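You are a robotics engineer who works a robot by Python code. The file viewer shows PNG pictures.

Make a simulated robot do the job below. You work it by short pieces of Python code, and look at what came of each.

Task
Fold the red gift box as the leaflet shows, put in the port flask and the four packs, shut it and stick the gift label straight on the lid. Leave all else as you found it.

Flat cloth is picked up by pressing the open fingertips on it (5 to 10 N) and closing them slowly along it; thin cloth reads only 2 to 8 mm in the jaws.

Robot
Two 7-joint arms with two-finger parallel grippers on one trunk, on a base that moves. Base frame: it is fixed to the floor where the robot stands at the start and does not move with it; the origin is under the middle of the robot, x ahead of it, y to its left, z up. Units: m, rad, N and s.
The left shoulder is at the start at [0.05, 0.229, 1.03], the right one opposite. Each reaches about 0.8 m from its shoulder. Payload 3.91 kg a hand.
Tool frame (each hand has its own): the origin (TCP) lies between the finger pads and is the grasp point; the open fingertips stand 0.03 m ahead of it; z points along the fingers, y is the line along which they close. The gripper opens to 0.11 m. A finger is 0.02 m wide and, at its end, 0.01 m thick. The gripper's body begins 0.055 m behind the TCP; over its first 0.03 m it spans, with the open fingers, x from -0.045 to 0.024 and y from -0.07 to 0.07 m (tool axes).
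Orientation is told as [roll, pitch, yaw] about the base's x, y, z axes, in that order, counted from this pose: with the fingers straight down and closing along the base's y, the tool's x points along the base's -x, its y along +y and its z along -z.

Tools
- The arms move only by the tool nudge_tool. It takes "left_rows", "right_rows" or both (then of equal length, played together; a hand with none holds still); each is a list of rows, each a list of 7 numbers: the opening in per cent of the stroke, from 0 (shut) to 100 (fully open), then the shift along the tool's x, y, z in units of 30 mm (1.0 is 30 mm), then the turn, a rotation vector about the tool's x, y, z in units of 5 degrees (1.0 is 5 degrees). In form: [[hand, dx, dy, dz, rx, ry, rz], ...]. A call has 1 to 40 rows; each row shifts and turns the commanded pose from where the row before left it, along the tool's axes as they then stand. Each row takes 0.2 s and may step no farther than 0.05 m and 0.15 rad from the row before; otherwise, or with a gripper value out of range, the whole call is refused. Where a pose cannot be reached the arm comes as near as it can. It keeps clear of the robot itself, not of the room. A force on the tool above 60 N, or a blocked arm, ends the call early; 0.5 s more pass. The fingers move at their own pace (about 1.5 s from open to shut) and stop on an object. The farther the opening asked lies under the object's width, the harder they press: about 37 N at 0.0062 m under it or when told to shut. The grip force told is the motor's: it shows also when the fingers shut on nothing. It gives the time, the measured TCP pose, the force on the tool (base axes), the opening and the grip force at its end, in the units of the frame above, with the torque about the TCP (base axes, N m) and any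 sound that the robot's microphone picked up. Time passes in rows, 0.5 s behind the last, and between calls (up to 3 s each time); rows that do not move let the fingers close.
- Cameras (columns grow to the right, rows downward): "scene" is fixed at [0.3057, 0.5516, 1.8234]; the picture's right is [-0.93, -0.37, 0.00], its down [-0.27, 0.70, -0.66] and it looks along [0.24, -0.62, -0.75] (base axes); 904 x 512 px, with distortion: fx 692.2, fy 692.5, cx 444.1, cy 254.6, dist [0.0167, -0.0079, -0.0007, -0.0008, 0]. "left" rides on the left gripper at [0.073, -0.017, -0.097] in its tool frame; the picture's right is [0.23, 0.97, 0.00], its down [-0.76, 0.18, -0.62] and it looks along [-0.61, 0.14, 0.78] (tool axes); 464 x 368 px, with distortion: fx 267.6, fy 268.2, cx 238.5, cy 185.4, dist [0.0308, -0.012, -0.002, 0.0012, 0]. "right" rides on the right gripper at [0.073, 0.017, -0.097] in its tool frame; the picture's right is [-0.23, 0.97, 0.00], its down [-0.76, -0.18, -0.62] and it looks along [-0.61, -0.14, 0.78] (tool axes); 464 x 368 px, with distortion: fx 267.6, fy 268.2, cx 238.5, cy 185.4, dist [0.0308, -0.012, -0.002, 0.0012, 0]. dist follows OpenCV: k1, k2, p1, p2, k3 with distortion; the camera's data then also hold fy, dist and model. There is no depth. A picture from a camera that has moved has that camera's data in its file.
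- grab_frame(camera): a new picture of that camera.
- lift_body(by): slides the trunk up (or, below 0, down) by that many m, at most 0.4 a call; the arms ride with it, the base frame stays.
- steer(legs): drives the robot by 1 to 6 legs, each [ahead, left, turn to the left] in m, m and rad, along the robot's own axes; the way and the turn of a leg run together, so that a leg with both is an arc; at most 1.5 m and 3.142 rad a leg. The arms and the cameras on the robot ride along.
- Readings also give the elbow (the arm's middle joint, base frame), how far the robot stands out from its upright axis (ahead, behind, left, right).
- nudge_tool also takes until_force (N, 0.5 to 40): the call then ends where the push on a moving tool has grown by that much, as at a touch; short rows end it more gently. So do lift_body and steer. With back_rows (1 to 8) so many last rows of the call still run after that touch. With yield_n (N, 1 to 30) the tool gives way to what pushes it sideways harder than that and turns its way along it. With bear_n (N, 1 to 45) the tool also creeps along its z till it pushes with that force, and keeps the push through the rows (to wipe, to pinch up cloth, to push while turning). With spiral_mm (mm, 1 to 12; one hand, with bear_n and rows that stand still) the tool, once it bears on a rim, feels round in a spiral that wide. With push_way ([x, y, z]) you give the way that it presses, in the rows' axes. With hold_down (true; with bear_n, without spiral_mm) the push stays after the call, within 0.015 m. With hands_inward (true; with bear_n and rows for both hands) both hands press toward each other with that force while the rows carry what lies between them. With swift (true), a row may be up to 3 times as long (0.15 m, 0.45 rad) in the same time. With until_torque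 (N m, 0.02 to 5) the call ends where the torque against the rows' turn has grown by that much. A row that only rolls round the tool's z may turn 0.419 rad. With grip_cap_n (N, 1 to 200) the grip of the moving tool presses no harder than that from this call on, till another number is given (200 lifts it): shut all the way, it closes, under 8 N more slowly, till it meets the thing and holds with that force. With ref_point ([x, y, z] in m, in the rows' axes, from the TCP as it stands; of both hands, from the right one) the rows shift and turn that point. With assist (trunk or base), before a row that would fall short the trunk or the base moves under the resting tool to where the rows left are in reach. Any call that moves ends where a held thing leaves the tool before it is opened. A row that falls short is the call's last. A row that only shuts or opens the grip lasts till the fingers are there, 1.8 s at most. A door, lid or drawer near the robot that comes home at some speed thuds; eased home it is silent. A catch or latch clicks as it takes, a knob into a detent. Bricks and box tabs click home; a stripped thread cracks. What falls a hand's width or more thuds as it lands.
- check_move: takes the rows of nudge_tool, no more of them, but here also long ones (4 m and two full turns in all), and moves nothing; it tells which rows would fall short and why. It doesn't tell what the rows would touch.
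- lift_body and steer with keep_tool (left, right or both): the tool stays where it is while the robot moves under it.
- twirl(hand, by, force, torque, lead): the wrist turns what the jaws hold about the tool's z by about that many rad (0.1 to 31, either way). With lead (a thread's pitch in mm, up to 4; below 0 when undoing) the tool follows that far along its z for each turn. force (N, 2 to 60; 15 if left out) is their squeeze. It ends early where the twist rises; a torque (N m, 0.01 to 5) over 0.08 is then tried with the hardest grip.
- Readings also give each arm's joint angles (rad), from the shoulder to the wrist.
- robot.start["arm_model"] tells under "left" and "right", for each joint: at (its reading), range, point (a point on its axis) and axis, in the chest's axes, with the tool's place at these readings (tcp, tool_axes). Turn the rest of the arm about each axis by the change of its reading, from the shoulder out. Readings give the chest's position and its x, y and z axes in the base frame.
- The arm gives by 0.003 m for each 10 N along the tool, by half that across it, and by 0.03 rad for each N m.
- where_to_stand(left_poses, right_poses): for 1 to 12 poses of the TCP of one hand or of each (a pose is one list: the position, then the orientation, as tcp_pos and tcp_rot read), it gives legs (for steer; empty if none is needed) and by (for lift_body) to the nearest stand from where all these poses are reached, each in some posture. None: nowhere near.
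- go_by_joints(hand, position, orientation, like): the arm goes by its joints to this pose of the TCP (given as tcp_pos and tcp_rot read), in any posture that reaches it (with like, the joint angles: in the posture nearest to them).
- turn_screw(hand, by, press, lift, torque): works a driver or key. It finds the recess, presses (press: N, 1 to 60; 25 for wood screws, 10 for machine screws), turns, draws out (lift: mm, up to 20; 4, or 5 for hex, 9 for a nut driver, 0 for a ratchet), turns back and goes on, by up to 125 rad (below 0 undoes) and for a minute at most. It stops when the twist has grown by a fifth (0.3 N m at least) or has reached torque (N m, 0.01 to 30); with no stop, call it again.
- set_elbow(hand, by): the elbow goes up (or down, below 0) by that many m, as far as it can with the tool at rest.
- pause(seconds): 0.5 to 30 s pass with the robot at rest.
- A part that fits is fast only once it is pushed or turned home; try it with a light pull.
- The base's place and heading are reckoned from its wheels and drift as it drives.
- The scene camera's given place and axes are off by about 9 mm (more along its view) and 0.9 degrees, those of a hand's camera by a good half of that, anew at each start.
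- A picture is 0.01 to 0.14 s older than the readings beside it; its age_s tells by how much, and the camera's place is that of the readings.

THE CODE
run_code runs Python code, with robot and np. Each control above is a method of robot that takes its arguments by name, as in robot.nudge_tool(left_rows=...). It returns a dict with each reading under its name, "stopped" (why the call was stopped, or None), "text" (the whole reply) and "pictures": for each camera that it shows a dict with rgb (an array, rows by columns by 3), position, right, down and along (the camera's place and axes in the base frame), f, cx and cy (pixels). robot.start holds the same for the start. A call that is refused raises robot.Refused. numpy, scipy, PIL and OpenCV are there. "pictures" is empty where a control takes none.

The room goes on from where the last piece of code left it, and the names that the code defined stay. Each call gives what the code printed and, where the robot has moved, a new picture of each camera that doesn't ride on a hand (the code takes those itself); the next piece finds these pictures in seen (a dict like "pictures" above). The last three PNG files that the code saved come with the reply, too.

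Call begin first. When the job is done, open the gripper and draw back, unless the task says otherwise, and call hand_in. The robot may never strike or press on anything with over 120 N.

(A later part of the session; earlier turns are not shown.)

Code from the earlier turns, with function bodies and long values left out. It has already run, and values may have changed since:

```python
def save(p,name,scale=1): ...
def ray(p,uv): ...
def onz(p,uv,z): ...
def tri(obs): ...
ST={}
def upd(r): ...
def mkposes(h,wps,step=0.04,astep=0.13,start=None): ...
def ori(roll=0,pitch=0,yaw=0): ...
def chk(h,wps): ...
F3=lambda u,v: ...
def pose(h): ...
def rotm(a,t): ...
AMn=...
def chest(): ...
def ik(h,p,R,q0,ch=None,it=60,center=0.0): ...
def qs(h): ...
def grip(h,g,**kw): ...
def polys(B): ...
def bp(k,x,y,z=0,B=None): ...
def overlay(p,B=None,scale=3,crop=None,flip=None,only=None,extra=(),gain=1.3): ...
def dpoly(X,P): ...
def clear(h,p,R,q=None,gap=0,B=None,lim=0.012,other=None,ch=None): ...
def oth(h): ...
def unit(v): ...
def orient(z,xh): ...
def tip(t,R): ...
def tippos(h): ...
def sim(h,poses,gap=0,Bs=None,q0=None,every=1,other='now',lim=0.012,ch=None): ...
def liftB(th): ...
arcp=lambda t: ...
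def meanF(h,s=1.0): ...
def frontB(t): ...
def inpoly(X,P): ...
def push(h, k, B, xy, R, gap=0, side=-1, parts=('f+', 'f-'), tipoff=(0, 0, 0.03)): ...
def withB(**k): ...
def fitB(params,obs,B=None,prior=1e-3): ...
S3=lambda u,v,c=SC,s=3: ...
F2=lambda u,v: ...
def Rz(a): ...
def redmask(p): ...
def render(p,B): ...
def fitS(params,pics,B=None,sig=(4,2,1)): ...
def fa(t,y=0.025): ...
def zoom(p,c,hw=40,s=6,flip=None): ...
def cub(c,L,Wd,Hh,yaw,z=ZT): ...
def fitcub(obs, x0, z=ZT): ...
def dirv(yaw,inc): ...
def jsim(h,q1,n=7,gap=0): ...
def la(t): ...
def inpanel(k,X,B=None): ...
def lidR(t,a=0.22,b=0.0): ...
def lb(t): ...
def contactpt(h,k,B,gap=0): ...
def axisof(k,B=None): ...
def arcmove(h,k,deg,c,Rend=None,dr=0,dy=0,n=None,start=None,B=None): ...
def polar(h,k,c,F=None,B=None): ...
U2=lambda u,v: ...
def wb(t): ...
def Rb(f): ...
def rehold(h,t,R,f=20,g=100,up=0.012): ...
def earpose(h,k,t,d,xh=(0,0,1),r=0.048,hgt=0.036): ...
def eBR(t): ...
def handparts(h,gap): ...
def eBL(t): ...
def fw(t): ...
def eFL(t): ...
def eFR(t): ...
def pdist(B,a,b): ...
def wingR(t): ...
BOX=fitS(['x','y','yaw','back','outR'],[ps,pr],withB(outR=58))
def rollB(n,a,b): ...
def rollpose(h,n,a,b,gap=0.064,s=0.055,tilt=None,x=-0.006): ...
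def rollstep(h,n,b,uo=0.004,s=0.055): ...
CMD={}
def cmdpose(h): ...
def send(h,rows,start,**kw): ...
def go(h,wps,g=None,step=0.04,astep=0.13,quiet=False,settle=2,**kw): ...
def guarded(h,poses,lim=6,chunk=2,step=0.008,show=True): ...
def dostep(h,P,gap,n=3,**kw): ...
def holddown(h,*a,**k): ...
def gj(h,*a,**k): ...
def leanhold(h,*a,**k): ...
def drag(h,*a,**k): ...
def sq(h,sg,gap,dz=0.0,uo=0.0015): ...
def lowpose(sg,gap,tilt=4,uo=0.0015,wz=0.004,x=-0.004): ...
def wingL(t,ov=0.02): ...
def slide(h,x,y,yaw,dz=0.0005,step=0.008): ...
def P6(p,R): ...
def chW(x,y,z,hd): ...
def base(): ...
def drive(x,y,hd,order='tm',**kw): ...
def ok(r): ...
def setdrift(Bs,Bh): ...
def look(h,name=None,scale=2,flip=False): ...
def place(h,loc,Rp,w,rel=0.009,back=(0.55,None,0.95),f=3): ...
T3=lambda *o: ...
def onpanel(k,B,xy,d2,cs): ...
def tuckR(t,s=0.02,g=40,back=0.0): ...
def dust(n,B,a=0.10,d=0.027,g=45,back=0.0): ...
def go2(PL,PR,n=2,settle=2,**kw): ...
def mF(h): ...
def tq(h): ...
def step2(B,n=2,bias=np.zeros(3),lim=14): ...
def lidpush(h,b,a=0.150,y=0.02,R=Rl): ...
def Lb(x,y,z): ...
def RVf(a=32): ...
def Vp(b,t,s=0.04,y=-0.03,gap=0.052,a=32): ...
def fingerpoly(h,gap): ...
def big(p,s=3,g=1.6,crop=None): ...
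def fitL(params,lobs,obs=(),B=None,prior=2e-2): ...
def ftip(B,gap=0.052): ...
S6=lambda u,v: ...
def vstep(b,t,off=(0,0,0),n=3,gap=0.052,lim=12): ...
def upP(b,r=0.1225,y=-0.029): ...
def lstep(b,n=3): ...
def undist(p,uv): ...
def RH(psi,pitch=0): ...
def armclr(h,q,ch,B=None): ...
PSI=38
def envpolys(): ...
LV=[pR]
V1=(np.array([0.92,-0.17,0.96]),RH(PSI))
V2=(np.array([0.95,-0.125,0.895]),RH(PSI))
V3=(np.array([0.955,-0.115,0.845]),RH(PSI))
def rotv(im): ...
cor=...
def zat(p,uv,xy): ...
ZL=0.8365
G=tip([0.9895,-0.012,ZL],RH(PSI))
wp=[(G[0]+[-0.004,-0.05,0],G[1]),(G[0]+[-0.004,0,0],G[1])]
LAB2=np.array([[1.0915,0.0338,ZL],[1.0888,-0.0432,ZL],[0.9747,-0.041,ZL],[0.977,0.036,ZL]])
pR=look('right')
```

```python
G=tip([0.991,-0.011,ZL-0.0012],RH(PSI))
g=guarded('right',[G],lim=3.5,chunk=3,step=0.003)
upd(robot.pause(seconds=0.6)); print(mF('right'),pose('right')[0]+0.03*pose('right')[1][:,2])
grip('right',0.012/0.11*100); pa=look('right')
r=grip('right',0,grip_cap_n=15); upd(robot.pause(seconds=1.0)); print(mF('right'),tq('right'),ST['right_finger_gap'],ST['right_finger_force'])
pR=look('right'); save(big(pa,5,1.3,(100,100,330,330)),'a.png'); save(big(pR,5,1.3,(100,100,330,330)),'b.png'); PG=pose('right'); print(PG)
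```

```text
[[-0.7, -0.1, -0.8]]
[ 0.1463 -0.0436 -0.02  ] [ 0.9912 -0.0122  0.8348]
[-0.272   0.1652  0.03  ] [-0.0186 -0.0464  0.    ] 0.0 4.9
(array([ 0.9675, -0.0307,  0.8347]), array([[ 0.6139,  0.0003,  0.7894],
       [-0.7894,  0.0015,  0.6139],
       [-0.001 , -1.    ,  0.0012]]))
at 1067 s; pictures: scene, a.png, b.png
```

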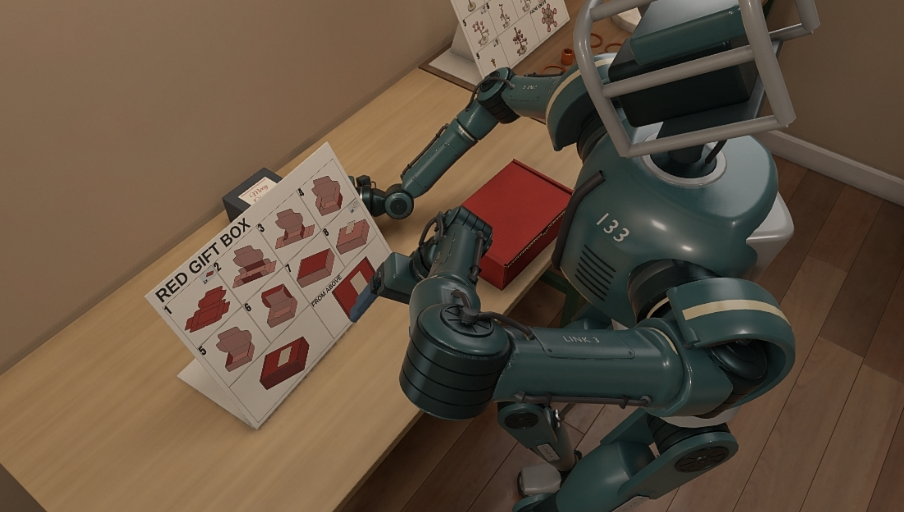

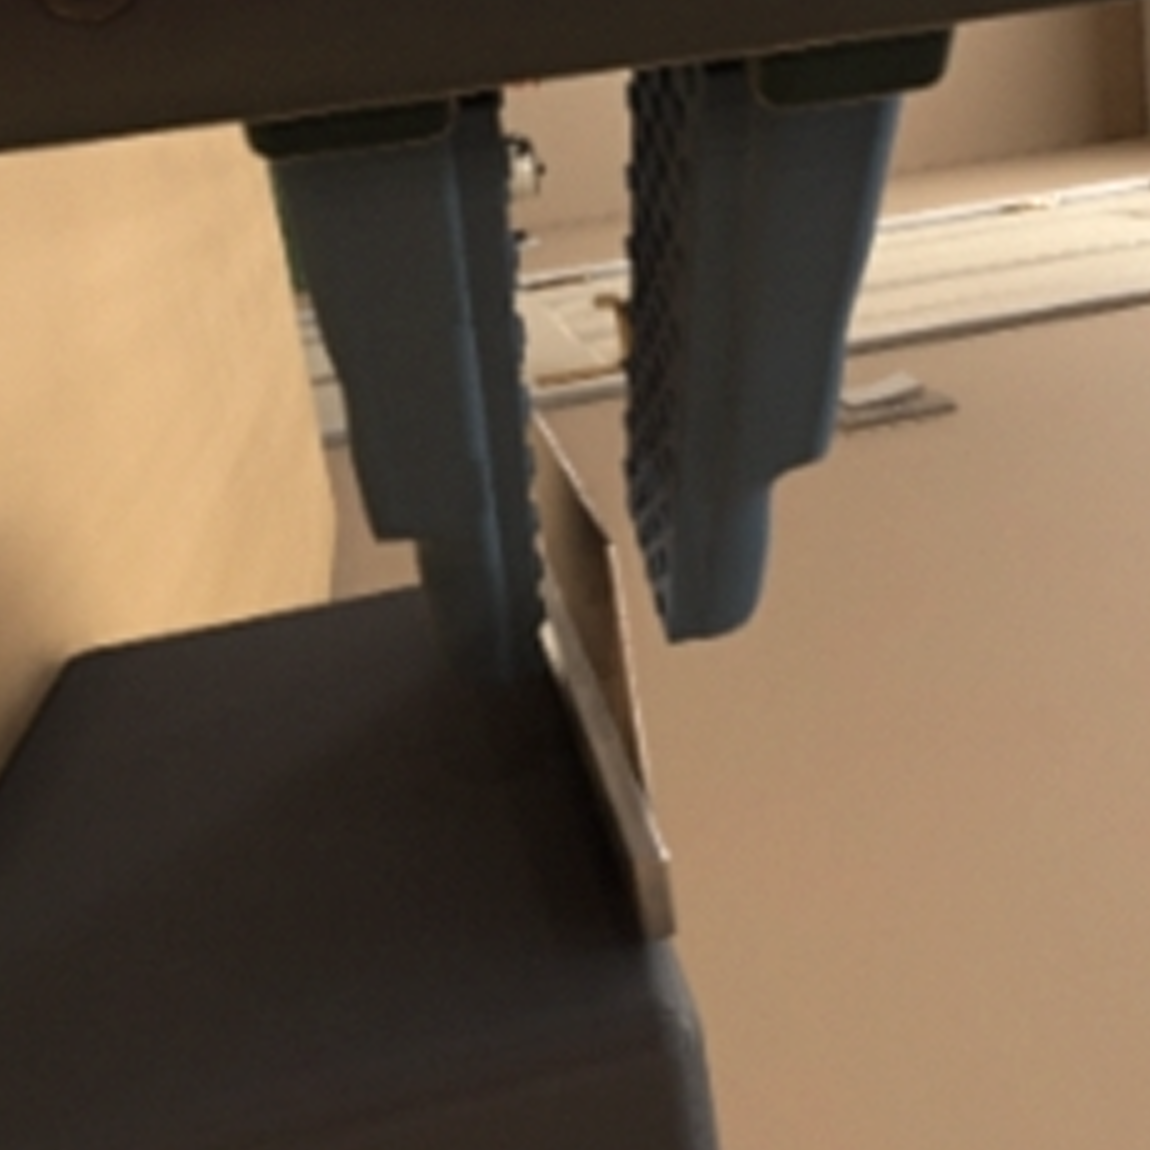

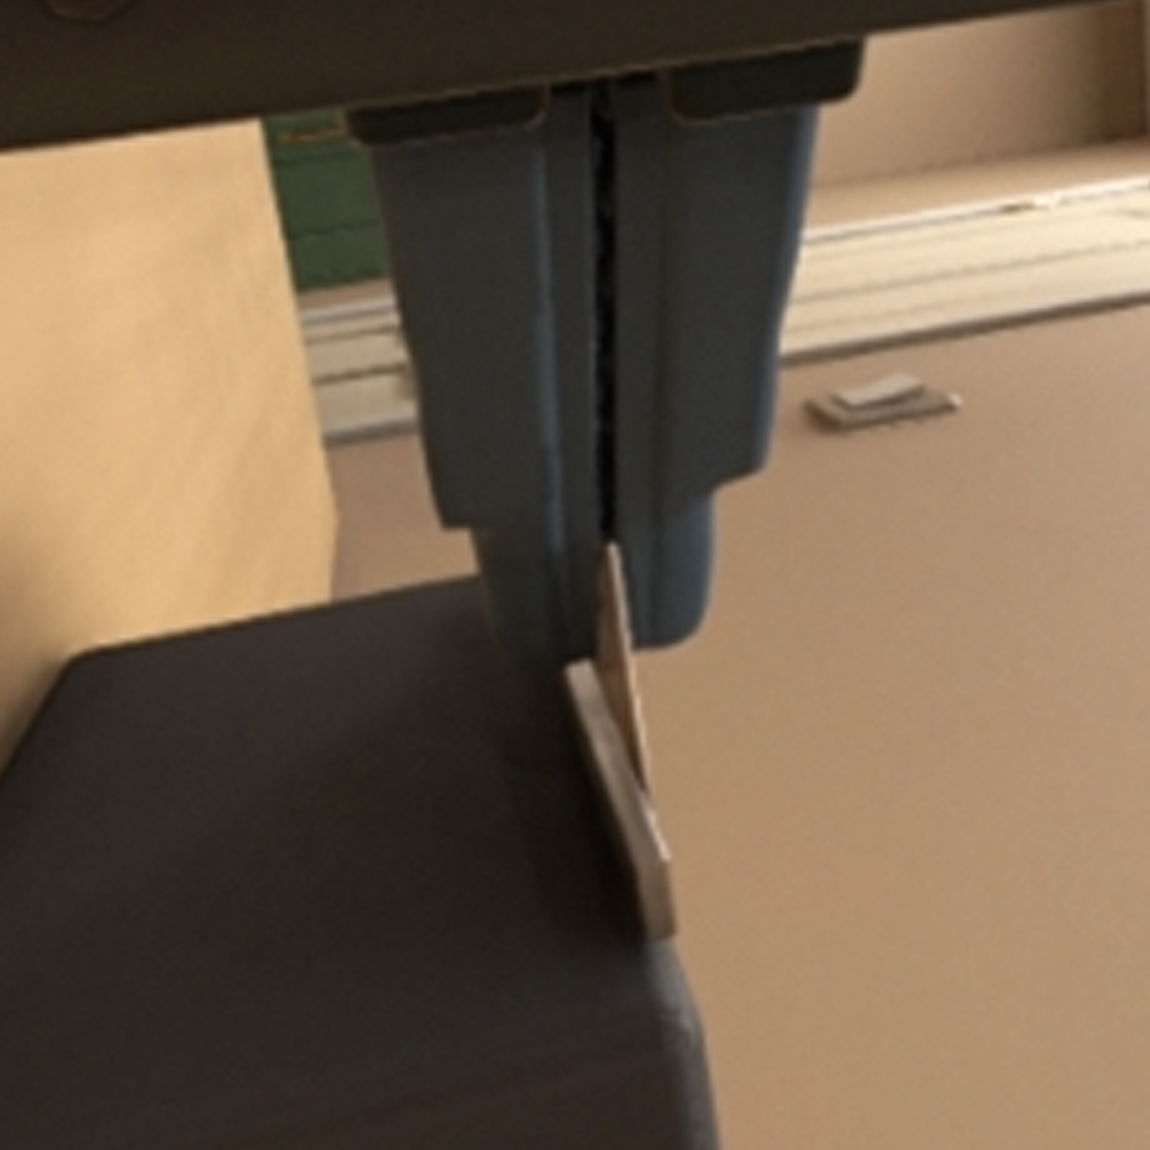

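```python
r=grip('right',0,grip_cap_n=200); upd(robot.pause(seconds=0.6)); print(mF('right'),tq('right'),ST['right_finger_gap'],ST['right_finger_force'])
p0,R0_=cmdpose('right')
for dz in(0.0015,0.003,0.0045,0.006):
    r=go2(None,(p0+[0,0,dz],R0_),n=1,settle=3); print(dz,np.round(mF('right'),1),np.round(tq('right'),2),np.round((pose('right')[0]-PG[0])*1000,1),ST['right_finger_gap'],ST['right_finger_force'],[l for l in r['text'].split('\n') if 'heard' in l],r['stopped'])
    if np.linalg.norm(mF('right'))>5 or r['stopped']: break
pR=look('right'); save(big(pR,3,1.3),'a.png')
```

```text
[-0.3814  0.0324 -0.1   ] [-0.0367  0.0212 -0.04  ] 0.0 5.0
0.0015 [-0.2  0.1  0.3] [ 0.02 -0.03  0.01] [-0.7 -1.2  1.9] 0.0 4.6 [] None
0.003 [0.  0.2 0.4] [0.02 0.01 0.03] [0.1 0.8 3.6] 0.0 5.3 [] None
0.0045 [0.1 0.2 0. ] [0.01 0.01 0.  ] [-0.5 -0.   5.6] 0.0 4.9 [] None
0.006 [-0.3 -0.5  0. ] [0.   0.02 0.01] [0.1 0.3 6.9] 0.0 4.6 [] None
at 1071 s; pictures: scene, a.png
```

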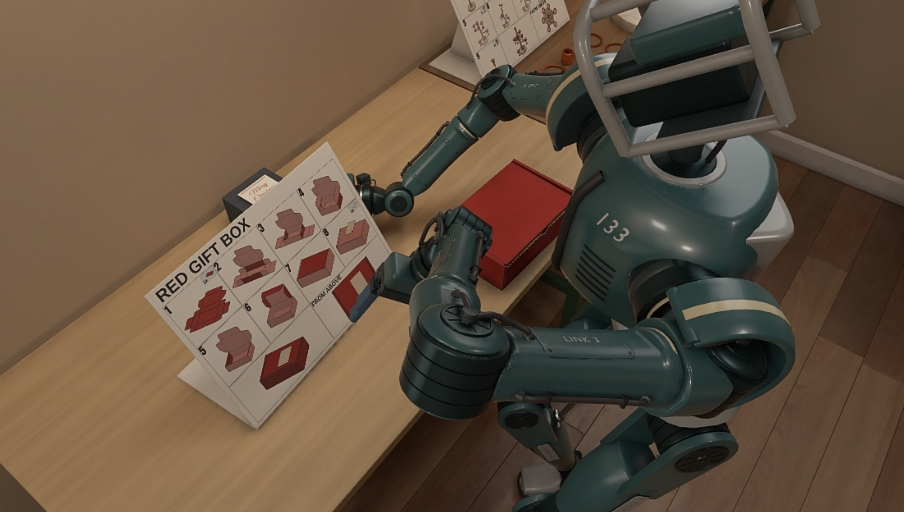

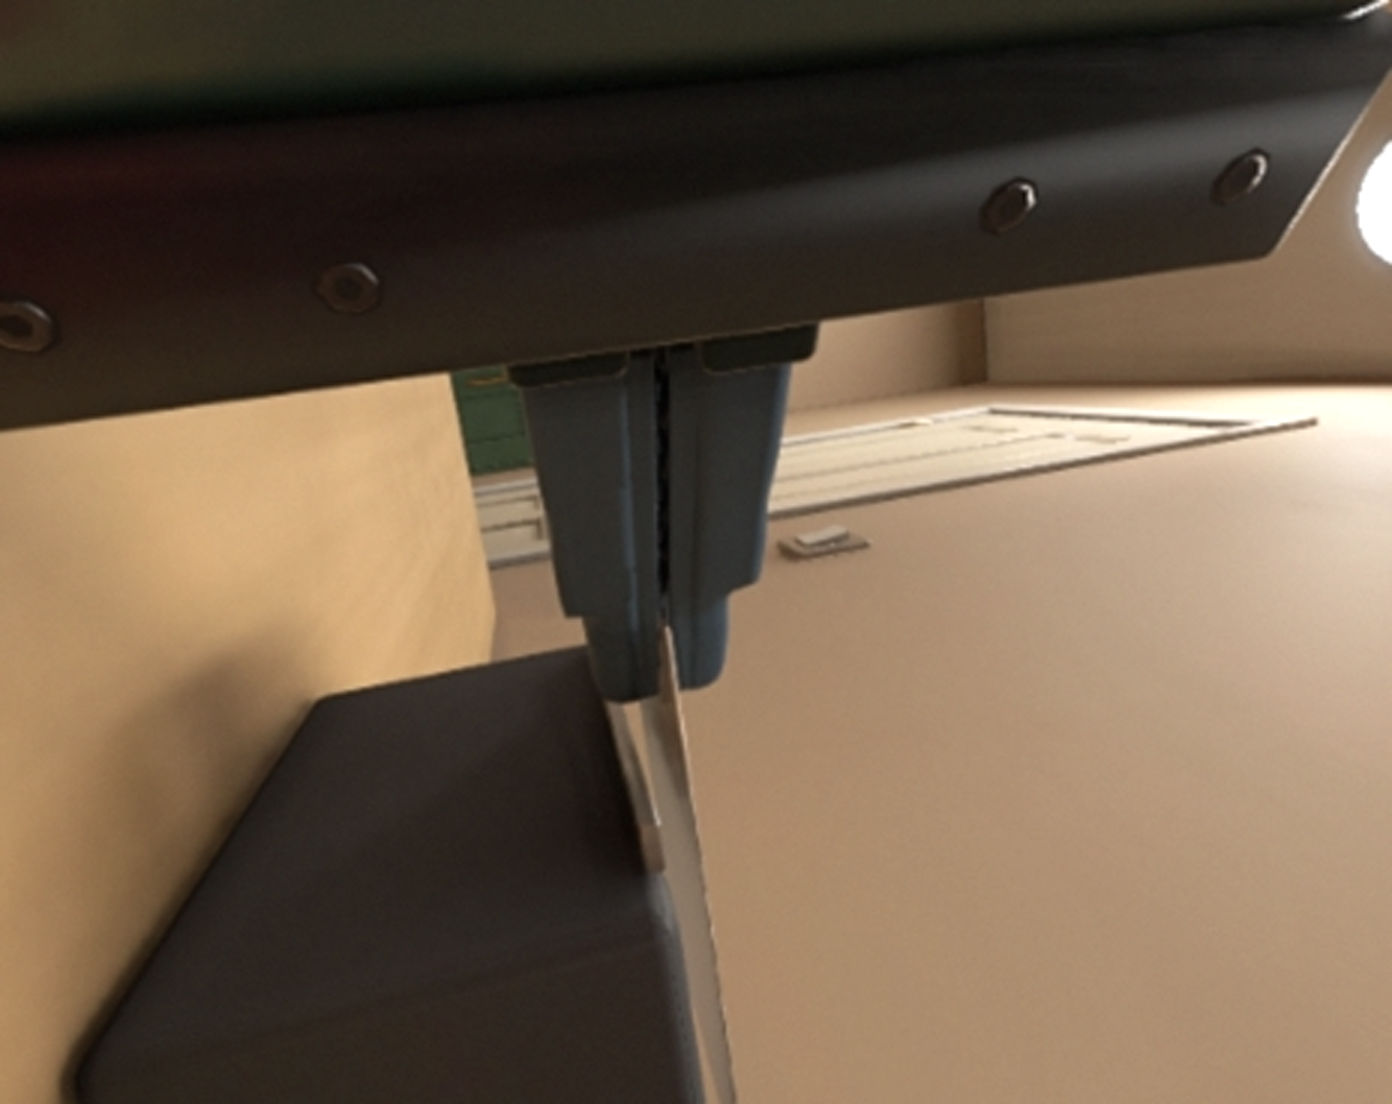

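```python
wp=[(p0+[-0.003,0,0.04],R0_),(p0+[-0.02,-0.09,0.07],R0_),(np.array([0.88,-0.24,0.95]),R0_)]
sim('right',mkposes('right',wp),0,lim=0.025,every=2)
ok(go('right',wp[:1],step=0.006,quiet=True)); pa=look('right'); print(mF('right'))
ok(go('right',wp[1:],step=0.015,quiet=True)); print(mF('right'),ST['right_finger_gap'],ST['right_finger_force'])
pR=look('right'); save(big(pa,2,1.3),'a.png'); save(big(pR,2,1.3),'b.png'); pS=look('scene'); save(big(pS,4,1.2,(200,60,480,260)),'c.png')
```

```text
0 [ 0.964 -0.029  0.875]  j7 0.86 {}
2 [ 0.953 -0.089  0.895]  j4 0.93 {}
4 [ 0.931 -0.15   0.916]  j4 0.79 {}
6 [ 0.897 -0.21   0.939]  j4 0.67 {}
7 [ 0.88 -0.24  0.95]  j4 0.63 {}
[-0.2394 -0.1884  0.33  ]
[-0.2616 -0.4532  0.18  ] 0.0 5.1
at 1077 s; pictures: scene, a.png, b.png, c.png
```

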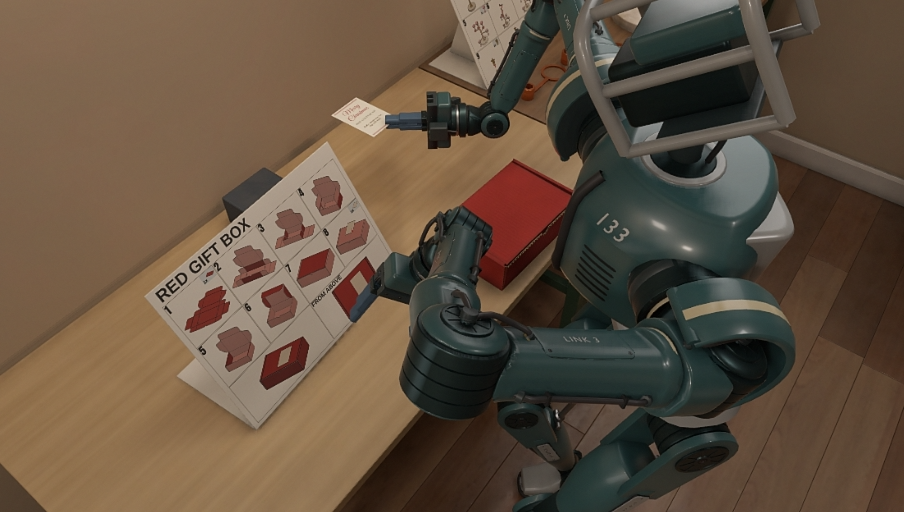

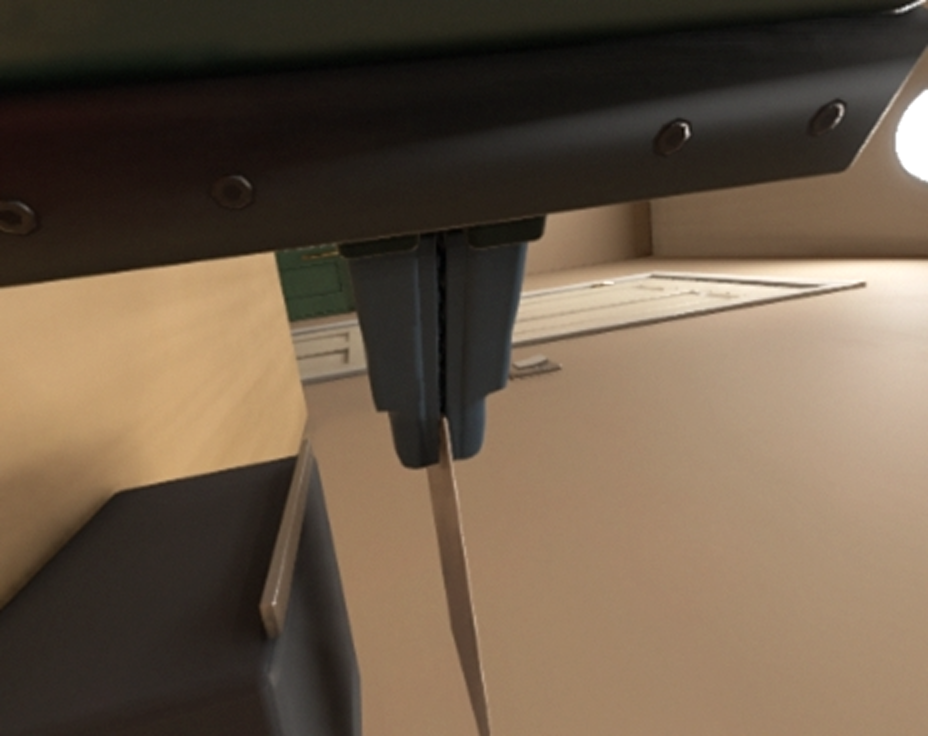

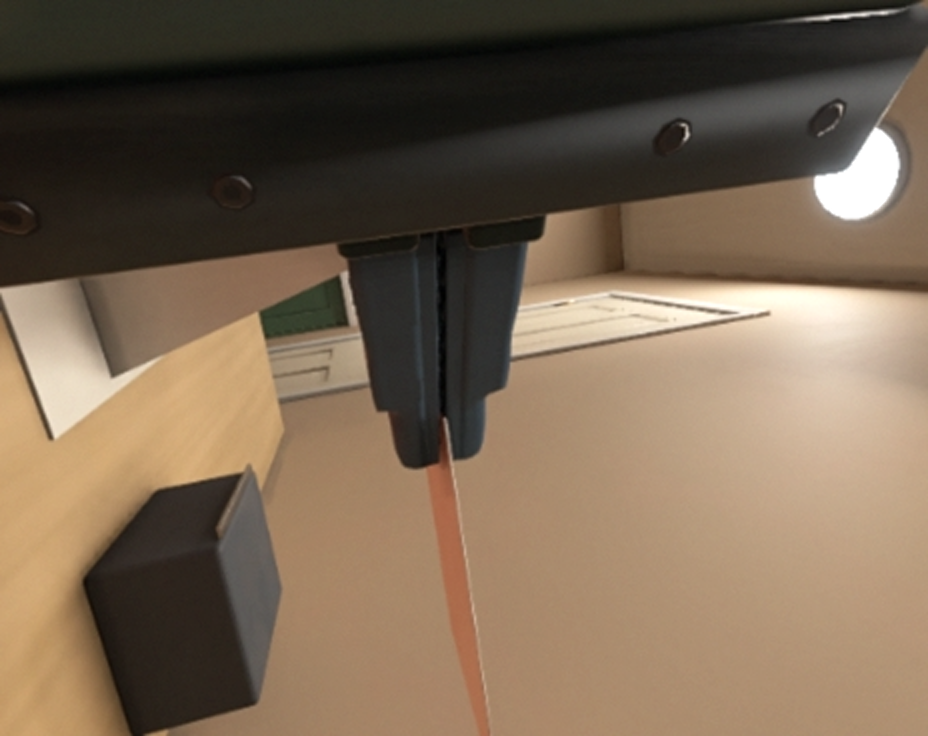

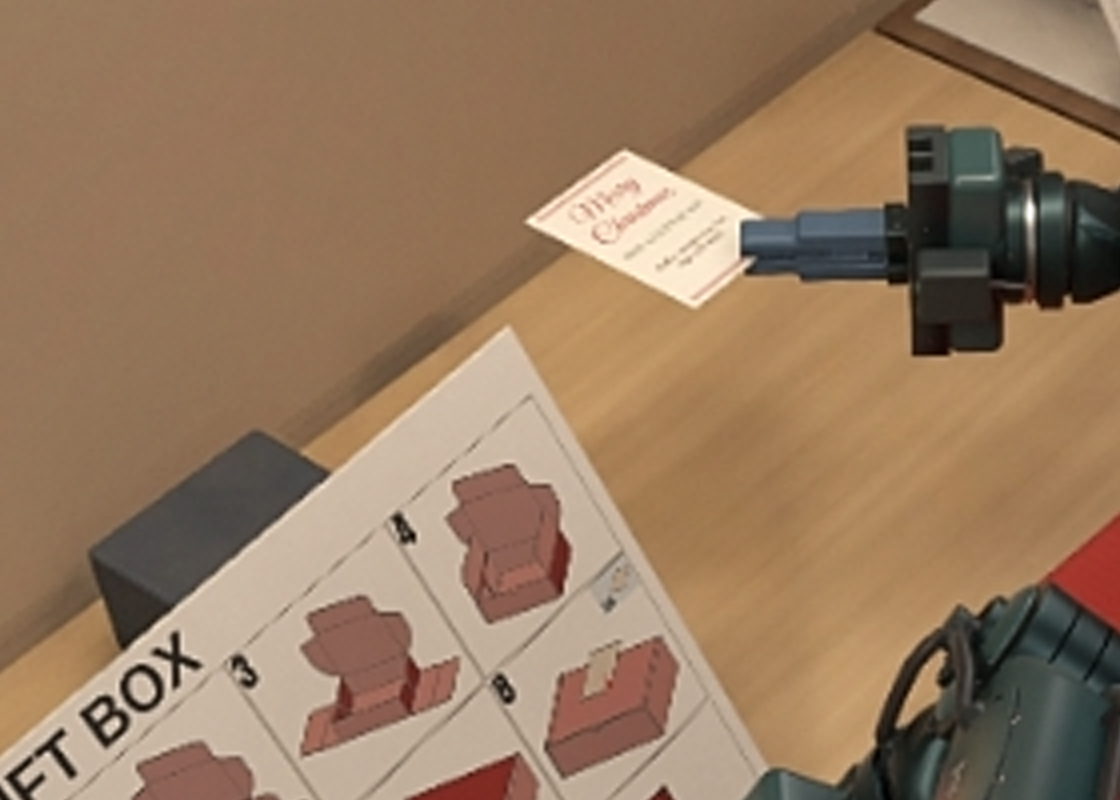

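```python
LABT=(np.c_[LAB2[:,:2]+[0.0025,-0.0005],np.full(4,PG[0][2])]-PG[0])@PG[1]; print(np.round(LABT,4))
def labframe(Q):
    ex=unit((Q[0]+Q[1]-Q[2]-Q[3])); ey=(Q[0]+Q[3]-Q[1]-Q[2]); ey=unit(ey-ex*(ex@ey)); return np.c_[ex,ey,np.cross(ex,ey)],Q.mean(0)
LR,Lc=labframe(LABT); LLEN=0.115; LWID=0.077
def labpose(tau=11,h=0.0,dx=0,dy=0,dyaw=0,B=None):
    B=B or BOX; Rl_=Rz(B['yaw']+dyaw)@rotm(np.array([0,1.,0]),np.radians(tau))
    far=bp('base',LLEN/2+dx,-0.020+dy,0.0745+h,B); c=far-Rl_[:,0]*LLEN/2
    R=Rl_@LR.T; return (c-R@Lc,R)
PL_=labpose(); print(PL_[0],np.round(PL_[1][:,2],2))
Rp=Rz(BOX['yaw'])@ori(0,-10,0); PP_=tip(Lb(0.052,-0.02,0.076),Rp)
for st in[(0.10,-0.30,1.16,0),(0.08,-0.28,1.16,-15),(0.10,-0.25,1.16,-15),(0.08,-0.28,1.10,-15),(0.05,-0.22,1.16,-25),(0.12,-0.2,1.19,-10)]:
    ch=chW(*st); m=AMn['right']
    qr,e=ik('right',*PL_,np.array([0.5,0.8,-1.2,1.5,1.8,0.9,-1.9]),ch,center=0.05); ql,e2=ik('left',*PP_,np.array([1.6,0.3,-1.8,1.2,1.7,-1.3,1.3]),ch,center=0.05)
    mgl=np.minimum(ql-AMn['left']['rng'][:,0],AMn['left']['rng'][:,1]-ql).min()
    print(st,'R',np.round(qr,1),'%.3f'%e,round(np.minimum(qr-m['rng'][:,0],m['rng'][:,1]-qr).min(),2),'L',np.round(ql,1),'%.3f'%e2,round(mgl,2))
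    print('    ',clear('right',*PL_,qr,0,lim=0.015,ch=ch,other=('left',*PP_,ql,0)))
```

```text
[[ 0.0271  0.0001  0.1391]
 [ 0.0862  0.      0.0897]
 [ 0.0144 -0.      0.001 ]
 [-0.0449  0.0001  0.0501]]
[ 0.5505 -0.3033  0.8593] [ 0.81  0.57 -0.15]
(0.1, -0.3, 1.16, 0) R [ 0.7  0.6 -1.5  1.9  2.3  0.7 -2.9] 0.000 0.1 L [ 1.5  0.1 -1.8  1.1  1.5 -1.2  1. ] 0.000 0.53
     {'f+:front': 14, 'f+:lid': 8, 'f+:tuck': 11, 'body:front': 12, 'other': 41}
(0.08, -0.28, 1.16, -15) R [ 0.9  0.4 -1.6  1.7  2.3  0.5 -2.8] 0.000 0.18 L [ 1.5  0.5 -1.9  1.3  1.5 -1.2  1.1] 0.000 0.69
     {'f+:front': 14, 'f+:lid': 8, 'f+:tuck': 11, 'body:front': 12, 'other': 41}
(0.1, -0.25, 1.16, -15) R [ 0.8  0.5 -1.6  1.8  2.3  0.5 -2.8] 0.000 0.2 L [ 1.5  0.4 -1.9  1.4  1.4 -1.2  1.2] 0.000 0.68
     {'f+:front': 14, 'f+:lid': 8, 'f+:tuck': 11, 'body:front': 12, 'other': 41}
(0.08, -0.28, 1.1, -15) R [ 1.1  0.4 -1.7  1.8  2.6  0.6 -2.9] 0.000 0.13 L [ 1.6  0.5 -1.8  1.4  1.5 -1.3  1.1] 0.000 0.73
     {'f+:front': 14, 'f+:lid': 8, 'f+:tuck': 11, 'body:front': 12, 'other': 41}
(0.05, -0.22, 1.16, -25) R [ 0.9  0.3 -1.6  1.4  2.1  0.2 -2.5] 0.000 0.48 L [ 1.5  0.5 -1.9  1.3  1.5 -1.2  1.2] 0.000 0.69
     {'f+:front': 14, 'f+:lid': 8, 'f+:tuck': 11, 'body:front': 12, 'other': 41}
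(0.12, -0.2, 1.19, -10) R [ 0.6  0.7 -1.5  1.8  2.   0.4 -2.6] 0.000 0.4 L [ 1.5  0.1 -1.9  1.1  1.4 -1.2  1.2] 0.000 0.51
     {'f+:front': 14, 'f+:lid': 8, 'f+:tuck': 11, 'body:front': 12, 'other': 41}
at 1077 s; pictures: none, as the robot has not moved
```

```python
Rp=RVf(10); PP_=tip(Lb(0.056,-0.02,0.078),Rp); PH_=tip(Lb(0.0,0.0,0.22),Rp); out=[]
def marg(h,q): m=AMn[h]; return np.minimum(q-m['rng'][:,0],m['rng'][:,1]-q).min()
for x in(0.08,0.14):
 for y in(-0.2,-0.1,0.0):
  for hd in(-30,-15,0):
   for z in(1.16,1.22):
    ch=chW(x,y,z,hd)
    qr,e=ik('right',*PL_,np.array([0.5,0.8,-1.2,1.5,1.8,0.9,-1.9]),ch,center=0.05); ql,e2=ik('left',*PP_,np.array([1.6,0.3,-1.8,1.2,1.3,-1.3,0.2]),ch,center=0.05); qh,e3=ik('left',*PH_,ql,ch,center=0.05)
    if max(e,e2,e3)<1e-3: out.append((round(min(marg('right',qr),marg('left',ql),marg('left',qh),abs(qr[5])),2),(x,y,z,hd),np.round(qr,1).tolist(),np.round(ql,1).tolist()))
for o in sorted(out,key=lambda o:-o[0])[:8]: print(o)
```

```text
(np.float64(0.43), (0.08, -0.1, 1.22, -30), [1.0, 0.4, -1.8, 1.2, 1.0, 0.4, -1.3], [1.4, 0.3, -1.8, 1.0, 1.4, -1.2, -0.3])
(np.float64(0.39), (0.14, 0.0, 1.16, -30), [1.1, 0.7, -1.9, 1.5, 0.8, 0.4, -1.1], [1.4, -0.0, -1.7, 0.8, 1.4, -1.3, -0.3])
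(np.float64(0.38), (0.14, -0.2, 1.22, -15), [0.6, 0.6, -1.5, 1.7, 1.8, 0.4, -2.5], [1.4, 0.3, -1.8, 1.3, 1.3, -1.2, -0.2])
(np.float64(0.37), (0.08, -0.2, 1.16, -15), [0.8, 0.6, -1.6, 1.7, 2.2, 0.4, -2.6], [1.5, 0.2, -1.8, 1.1, 1.4, -1.3, -0.5])
(np.float64(0.36), (0.14, -0.1, 1.22, -30), [0.9, 0.5, -1.7, 1.5, 1.1, 0.4, -1.5], [1.4, 0.3, -1.8, 1.3, 1.3, -1.2, -0.1])
(np.float64(0.33), (0.14, 0.0, 1.22, -30), [1.0, 0.6, -1.9, 1.3, 0.7, 0.6, -1.1], [1.3, -0.1, -1.8, 0.7, 1.4, -1.2, -0.3])
(np.float64(0.32), (0.14, -0.2, 1.16, -30), [0.9, 0.4, -1.7, 1.7, 2.1, 0.3, -2.7], [1.5, 0.7, -1.8, 1.7, 1.3, -1.3, -0.1])
(np.float64(0.31), (0.08, -0.2, 1.22, -15), [0.7, 0.5, -1.5, 1.5, 1.7, 0.3, -2.3], [1.4, 0.2, -1.8, 1.0, 1.4, -1.2, -0.5])
at 1077 s; pictures: none, as the robot has not moved
```

```python
CMD.clear(); r=ok(upd(robot.lift_body(by=float(1.23-chest()[0][2]))))
ok(drive(0.13,-0.12,-28,order='mt'))
print(pose('right')[0],pose('left')[0],ST['right_finger_gap'],ST['right_finger_force'])
wl=[tip(Lb(0.0,0.0,0.24),Rp)]
sim('left',mkposes('left',wl),0.1,every=2); chk('left',wl)
pR=look('right','a.png',2,True)
```

```text
[ 0.125 -0.122 41.356] None []
[  0.131  -0.123 -26.883] None []
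[ 0.2088 -0.7513  0.9905] [ 0.4782 -0.2969  1.056 ] 0.0 5.1
0 [ 0.505 -0.29   1.051]  j4 0.45 {}
2 [ 0.56  -0.275  1.041]  j4 0.62 {}
4 [ 0.614 -0.26   1.031]  j6 0.64 {}
5 every row is in reach
at 1083 s; pictures: scene, a.png
```

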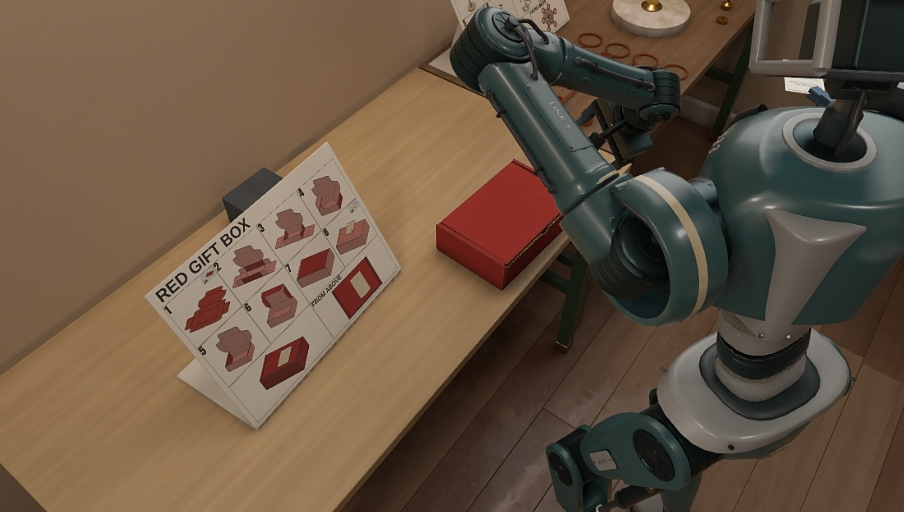

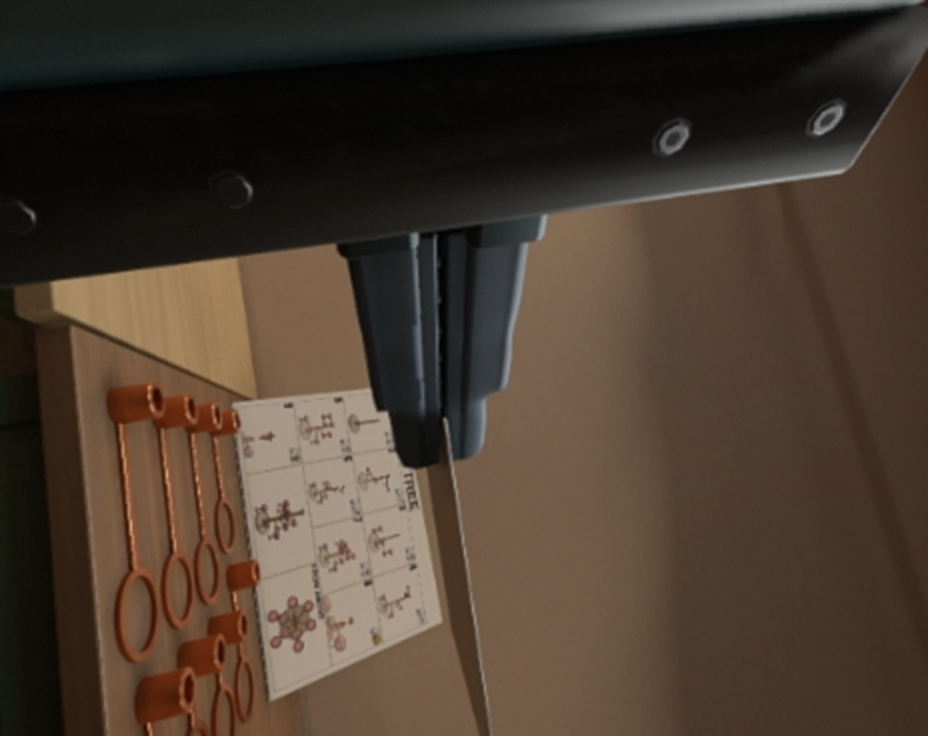

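```python
ok(go('left',[tip(Lb(0.0,0.04,0.24),Rp)],g=100,quiet=True,settle=4)); M1=look('left')
ok(go('left',[tip(Lb(0.01,0.09,0.20),Rp)],quiet=True,settle=4)); M2=look('left')
save(big(M1,3,1.4),'a.png'); save(big(M2,3,1.4),'b.png'); save(overlay(M1,scale=2,only=['lid','front','outR','outL']),'c.png')
```

```text
at 1086 s; pictures: scene, a.png, b.png, c.png
```

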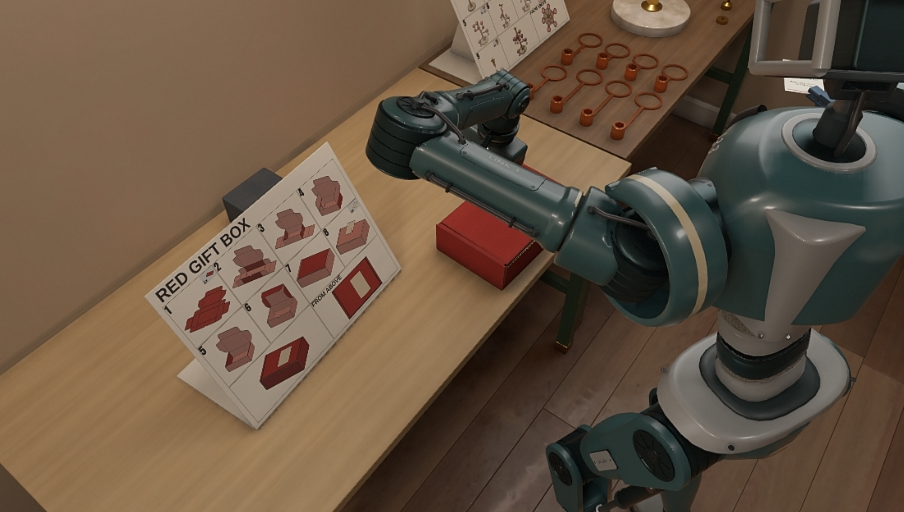

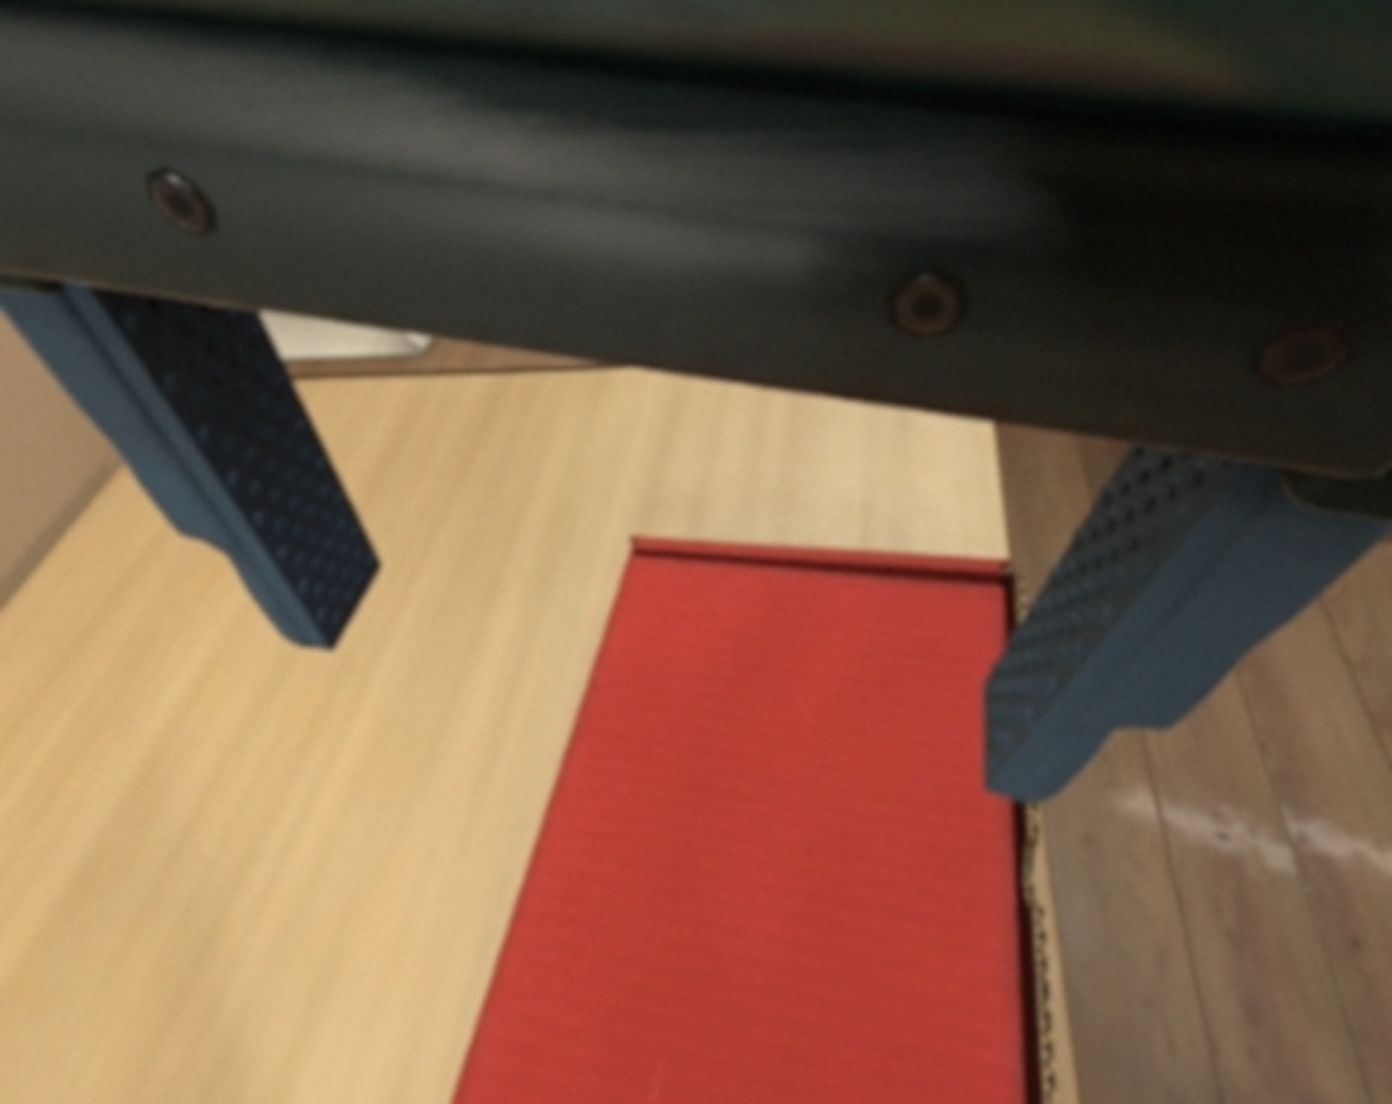

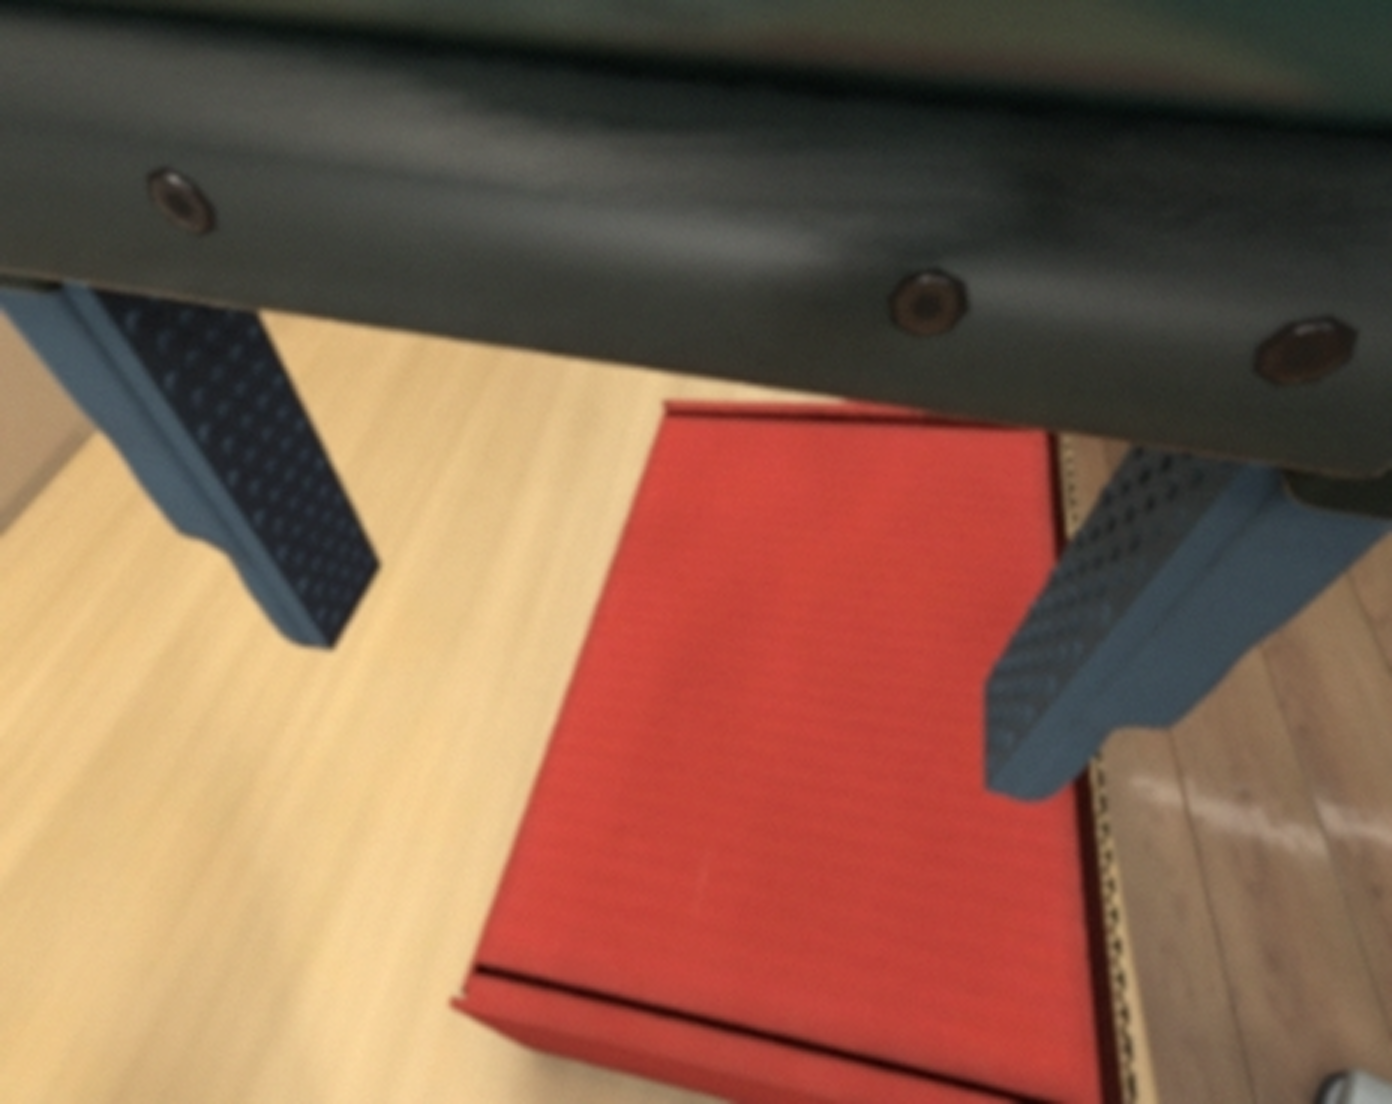

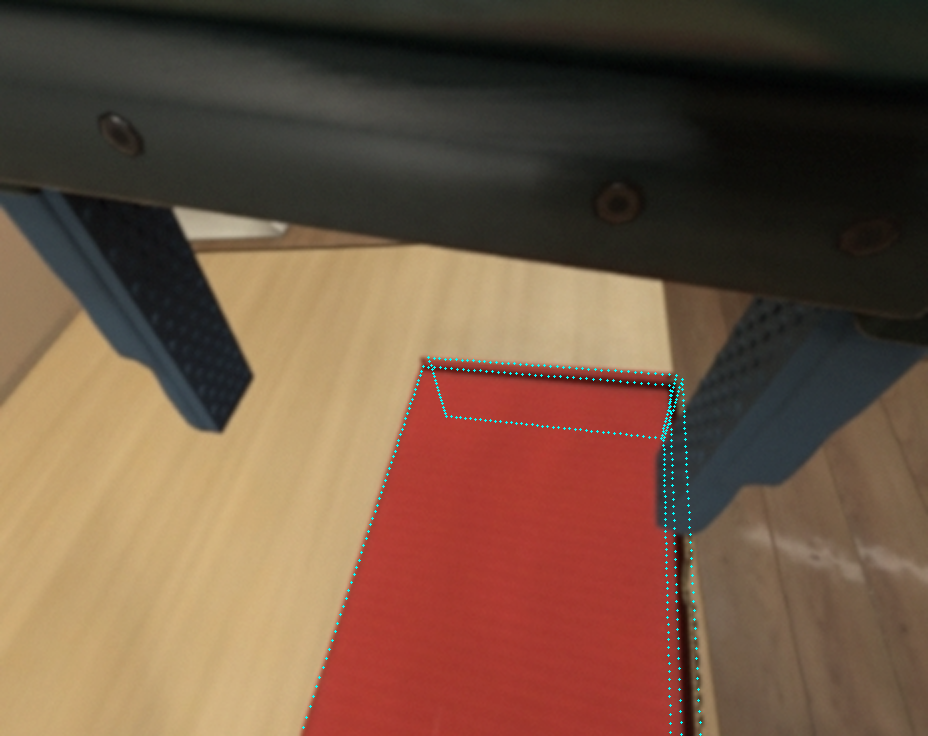

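```python
lo=[(M1,'hinge',[F3(630,558),F3(548,800),F3(452,1100)]),(M2,'hinge',[F3(664,422),F3(566,700),F3(476,962)]),(M2,'ftop',[F3(1069,450),F3(1103,800),F3(1131,1090)]),(M1,'ftop',[F3(1019,590),F3(1048,1090)])]
obs=[(M1,'outR',(0.086,-0.201),F3(633,536)),(M1,'outR',(-0.084,-0.201),F3(1008,562)),(M2,'outR',(0.086,-0.201),F3(665,400)),(M2,'outL',(0.086,0.201),F3(451,1003))]
B_fit=fitL(['x','y','yaw'],lo,obs); BOX.update({k:B_fit[k] for k in('x','y','yaw')})
for p_,uvs in((M2,[(476,964),(1060,1100),(1100,1090),(1047,433),(664,417)]),(M1,[(631,555),(1005,584),(1027,1090)])):
    print([np.round(inpanel('base',onz(p_,F3(*uv),0.835))[:2],4).tolist() for uv in uvs])
Ph=labpose(0,0.06); wr=[(np.array([0.36,-0.56,0.98]),Rz(-30)@Ph[1]),(Ph[0]+[-0.03,-0.05,0.03],Ph[1]),Ph]
PPs=mkposes('right',wr); q=sim('right',PPs,0,every=2,lim=0.02); print(np.round(q,2)); chk('right',wr)
```

```text
{'x': 0.6194, 'y': -0.2579, 'yaw': -3.9} res [-0.3  1.   0.8 -1.1 -0.3 -0.4 -2.2 -1.6 -0.7  0.7  1.5  0.3 -1.8 -1.9 -1.2  0.3 -1.6 -2.4  1.3]
[[0.0846, 0.1183], [-0.071, 0.1182], [-0.08, 0.1142], [-0.0811, -0.1141], [0.0843, -0.1184]]
[[0.0846, -0.1186], [-0.0803, -0.1168], [-0.0797, 0.0606]]
0 [ 0.231 -0.723  0.989]  j4 0.58 {}
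2 [ 0.274 -0.669  0.986]  j4 0.52 {}
4 [ 0.317 -0.614  0.983]  j4 0.48 {}
6 [ 0.36 -0.56  0.98]  j4 0.47 {}
8 [ 0.405 -0.5    0.964]  j4 0.51 {}
10 [ 0.451 -0.441  0.949]  j4 0.60 {}
12 [ 0.496 -0.381  0.933]  j4 0.74 {}
14 [ 0.534 -0.326  0.91 ]  j4 0.90 {}
15 [ 0.549 -0.301  0.896]  j2 0.95 {'body:front': 9, 'body:lid': 16, 'body:tuck': 16}
[ 0.66  0.55 -1.43  1.53  0.77  0.36 -1.55]
16 every row is in reach
at 1086 s; pictures: scene
```

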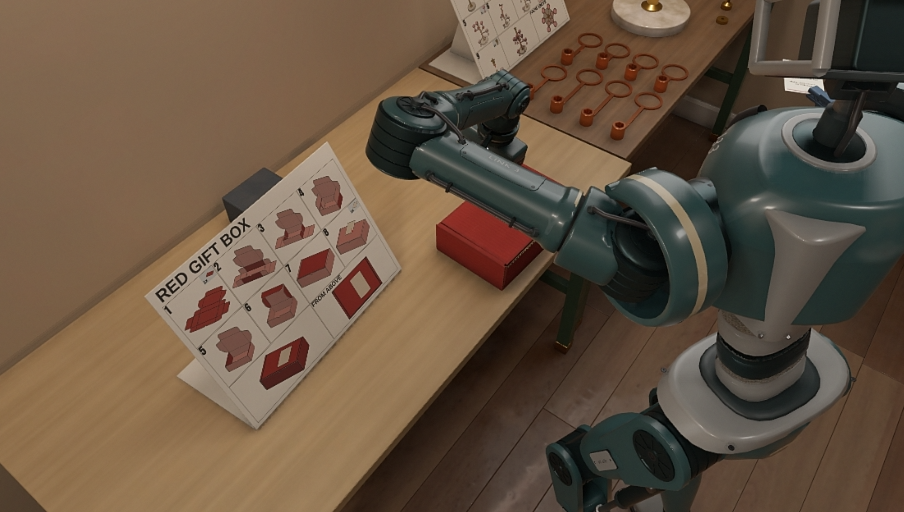

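```python
Ph=labpose(11,0.05,dx=0.001); wr=[(np.array([0.36,-0.56,0.98]),Rz(-30)@labpose(0,0.06)[1]),(Ph[0]+[-0.03,-0.05,0.03],Ph[1]),Ph]
q=sim('right',mkposes('right',wr+[labpose(11,0.02,dx=0.001)]),0,every=4,lim=0.02); print(np.round(q,2))
ok(go('right',wr,quiet=True,step=0.025,astep=0.08))
ok(go('right',[labpose(11,0.02,dx=0.001)],quiet=True,step=0.01,settle=3)); print(mF('right'),np.round(qs('right'),2))
ok(go('left',[tip(Lb(0.0,0.04,0.19),Rp)],quiet=True,settle=4,step=0.02))
def labnow(): p,R=pose('right'); return LABT@R.T+p
M3=look('left'); H3=pose('right'); save(overlay(M3,scale=3,only=['lid'],extra=[labnow()],gain=1.0),'a.png'); pR=look('right','b.png',2,True)
```

```text
0 [ 0.231 -0.723  0.989]  j4 0.58 {}
4 [ 0.317 -0.614  0.983]  j4 0.48 {}
8 [ 0.406 -0.5    0.968]  j4 0.47 {}
12 [ 0.499 -0.381  0.945]  j4 0.64 {}
16 [ 0.552 -0.301  0.879]  j2 0.96 {'body:front': 15}
[ 0.73  0.56 -1.5   1.55  0.93  0.22 -1.53]
[ 0.1484 -0.1673 -0.15  ] [ 0.78  0.56 -1.56  1.55  1.04  0.25 -1.61]
at 1095 s; pictures: scene, a.png, b.png
```

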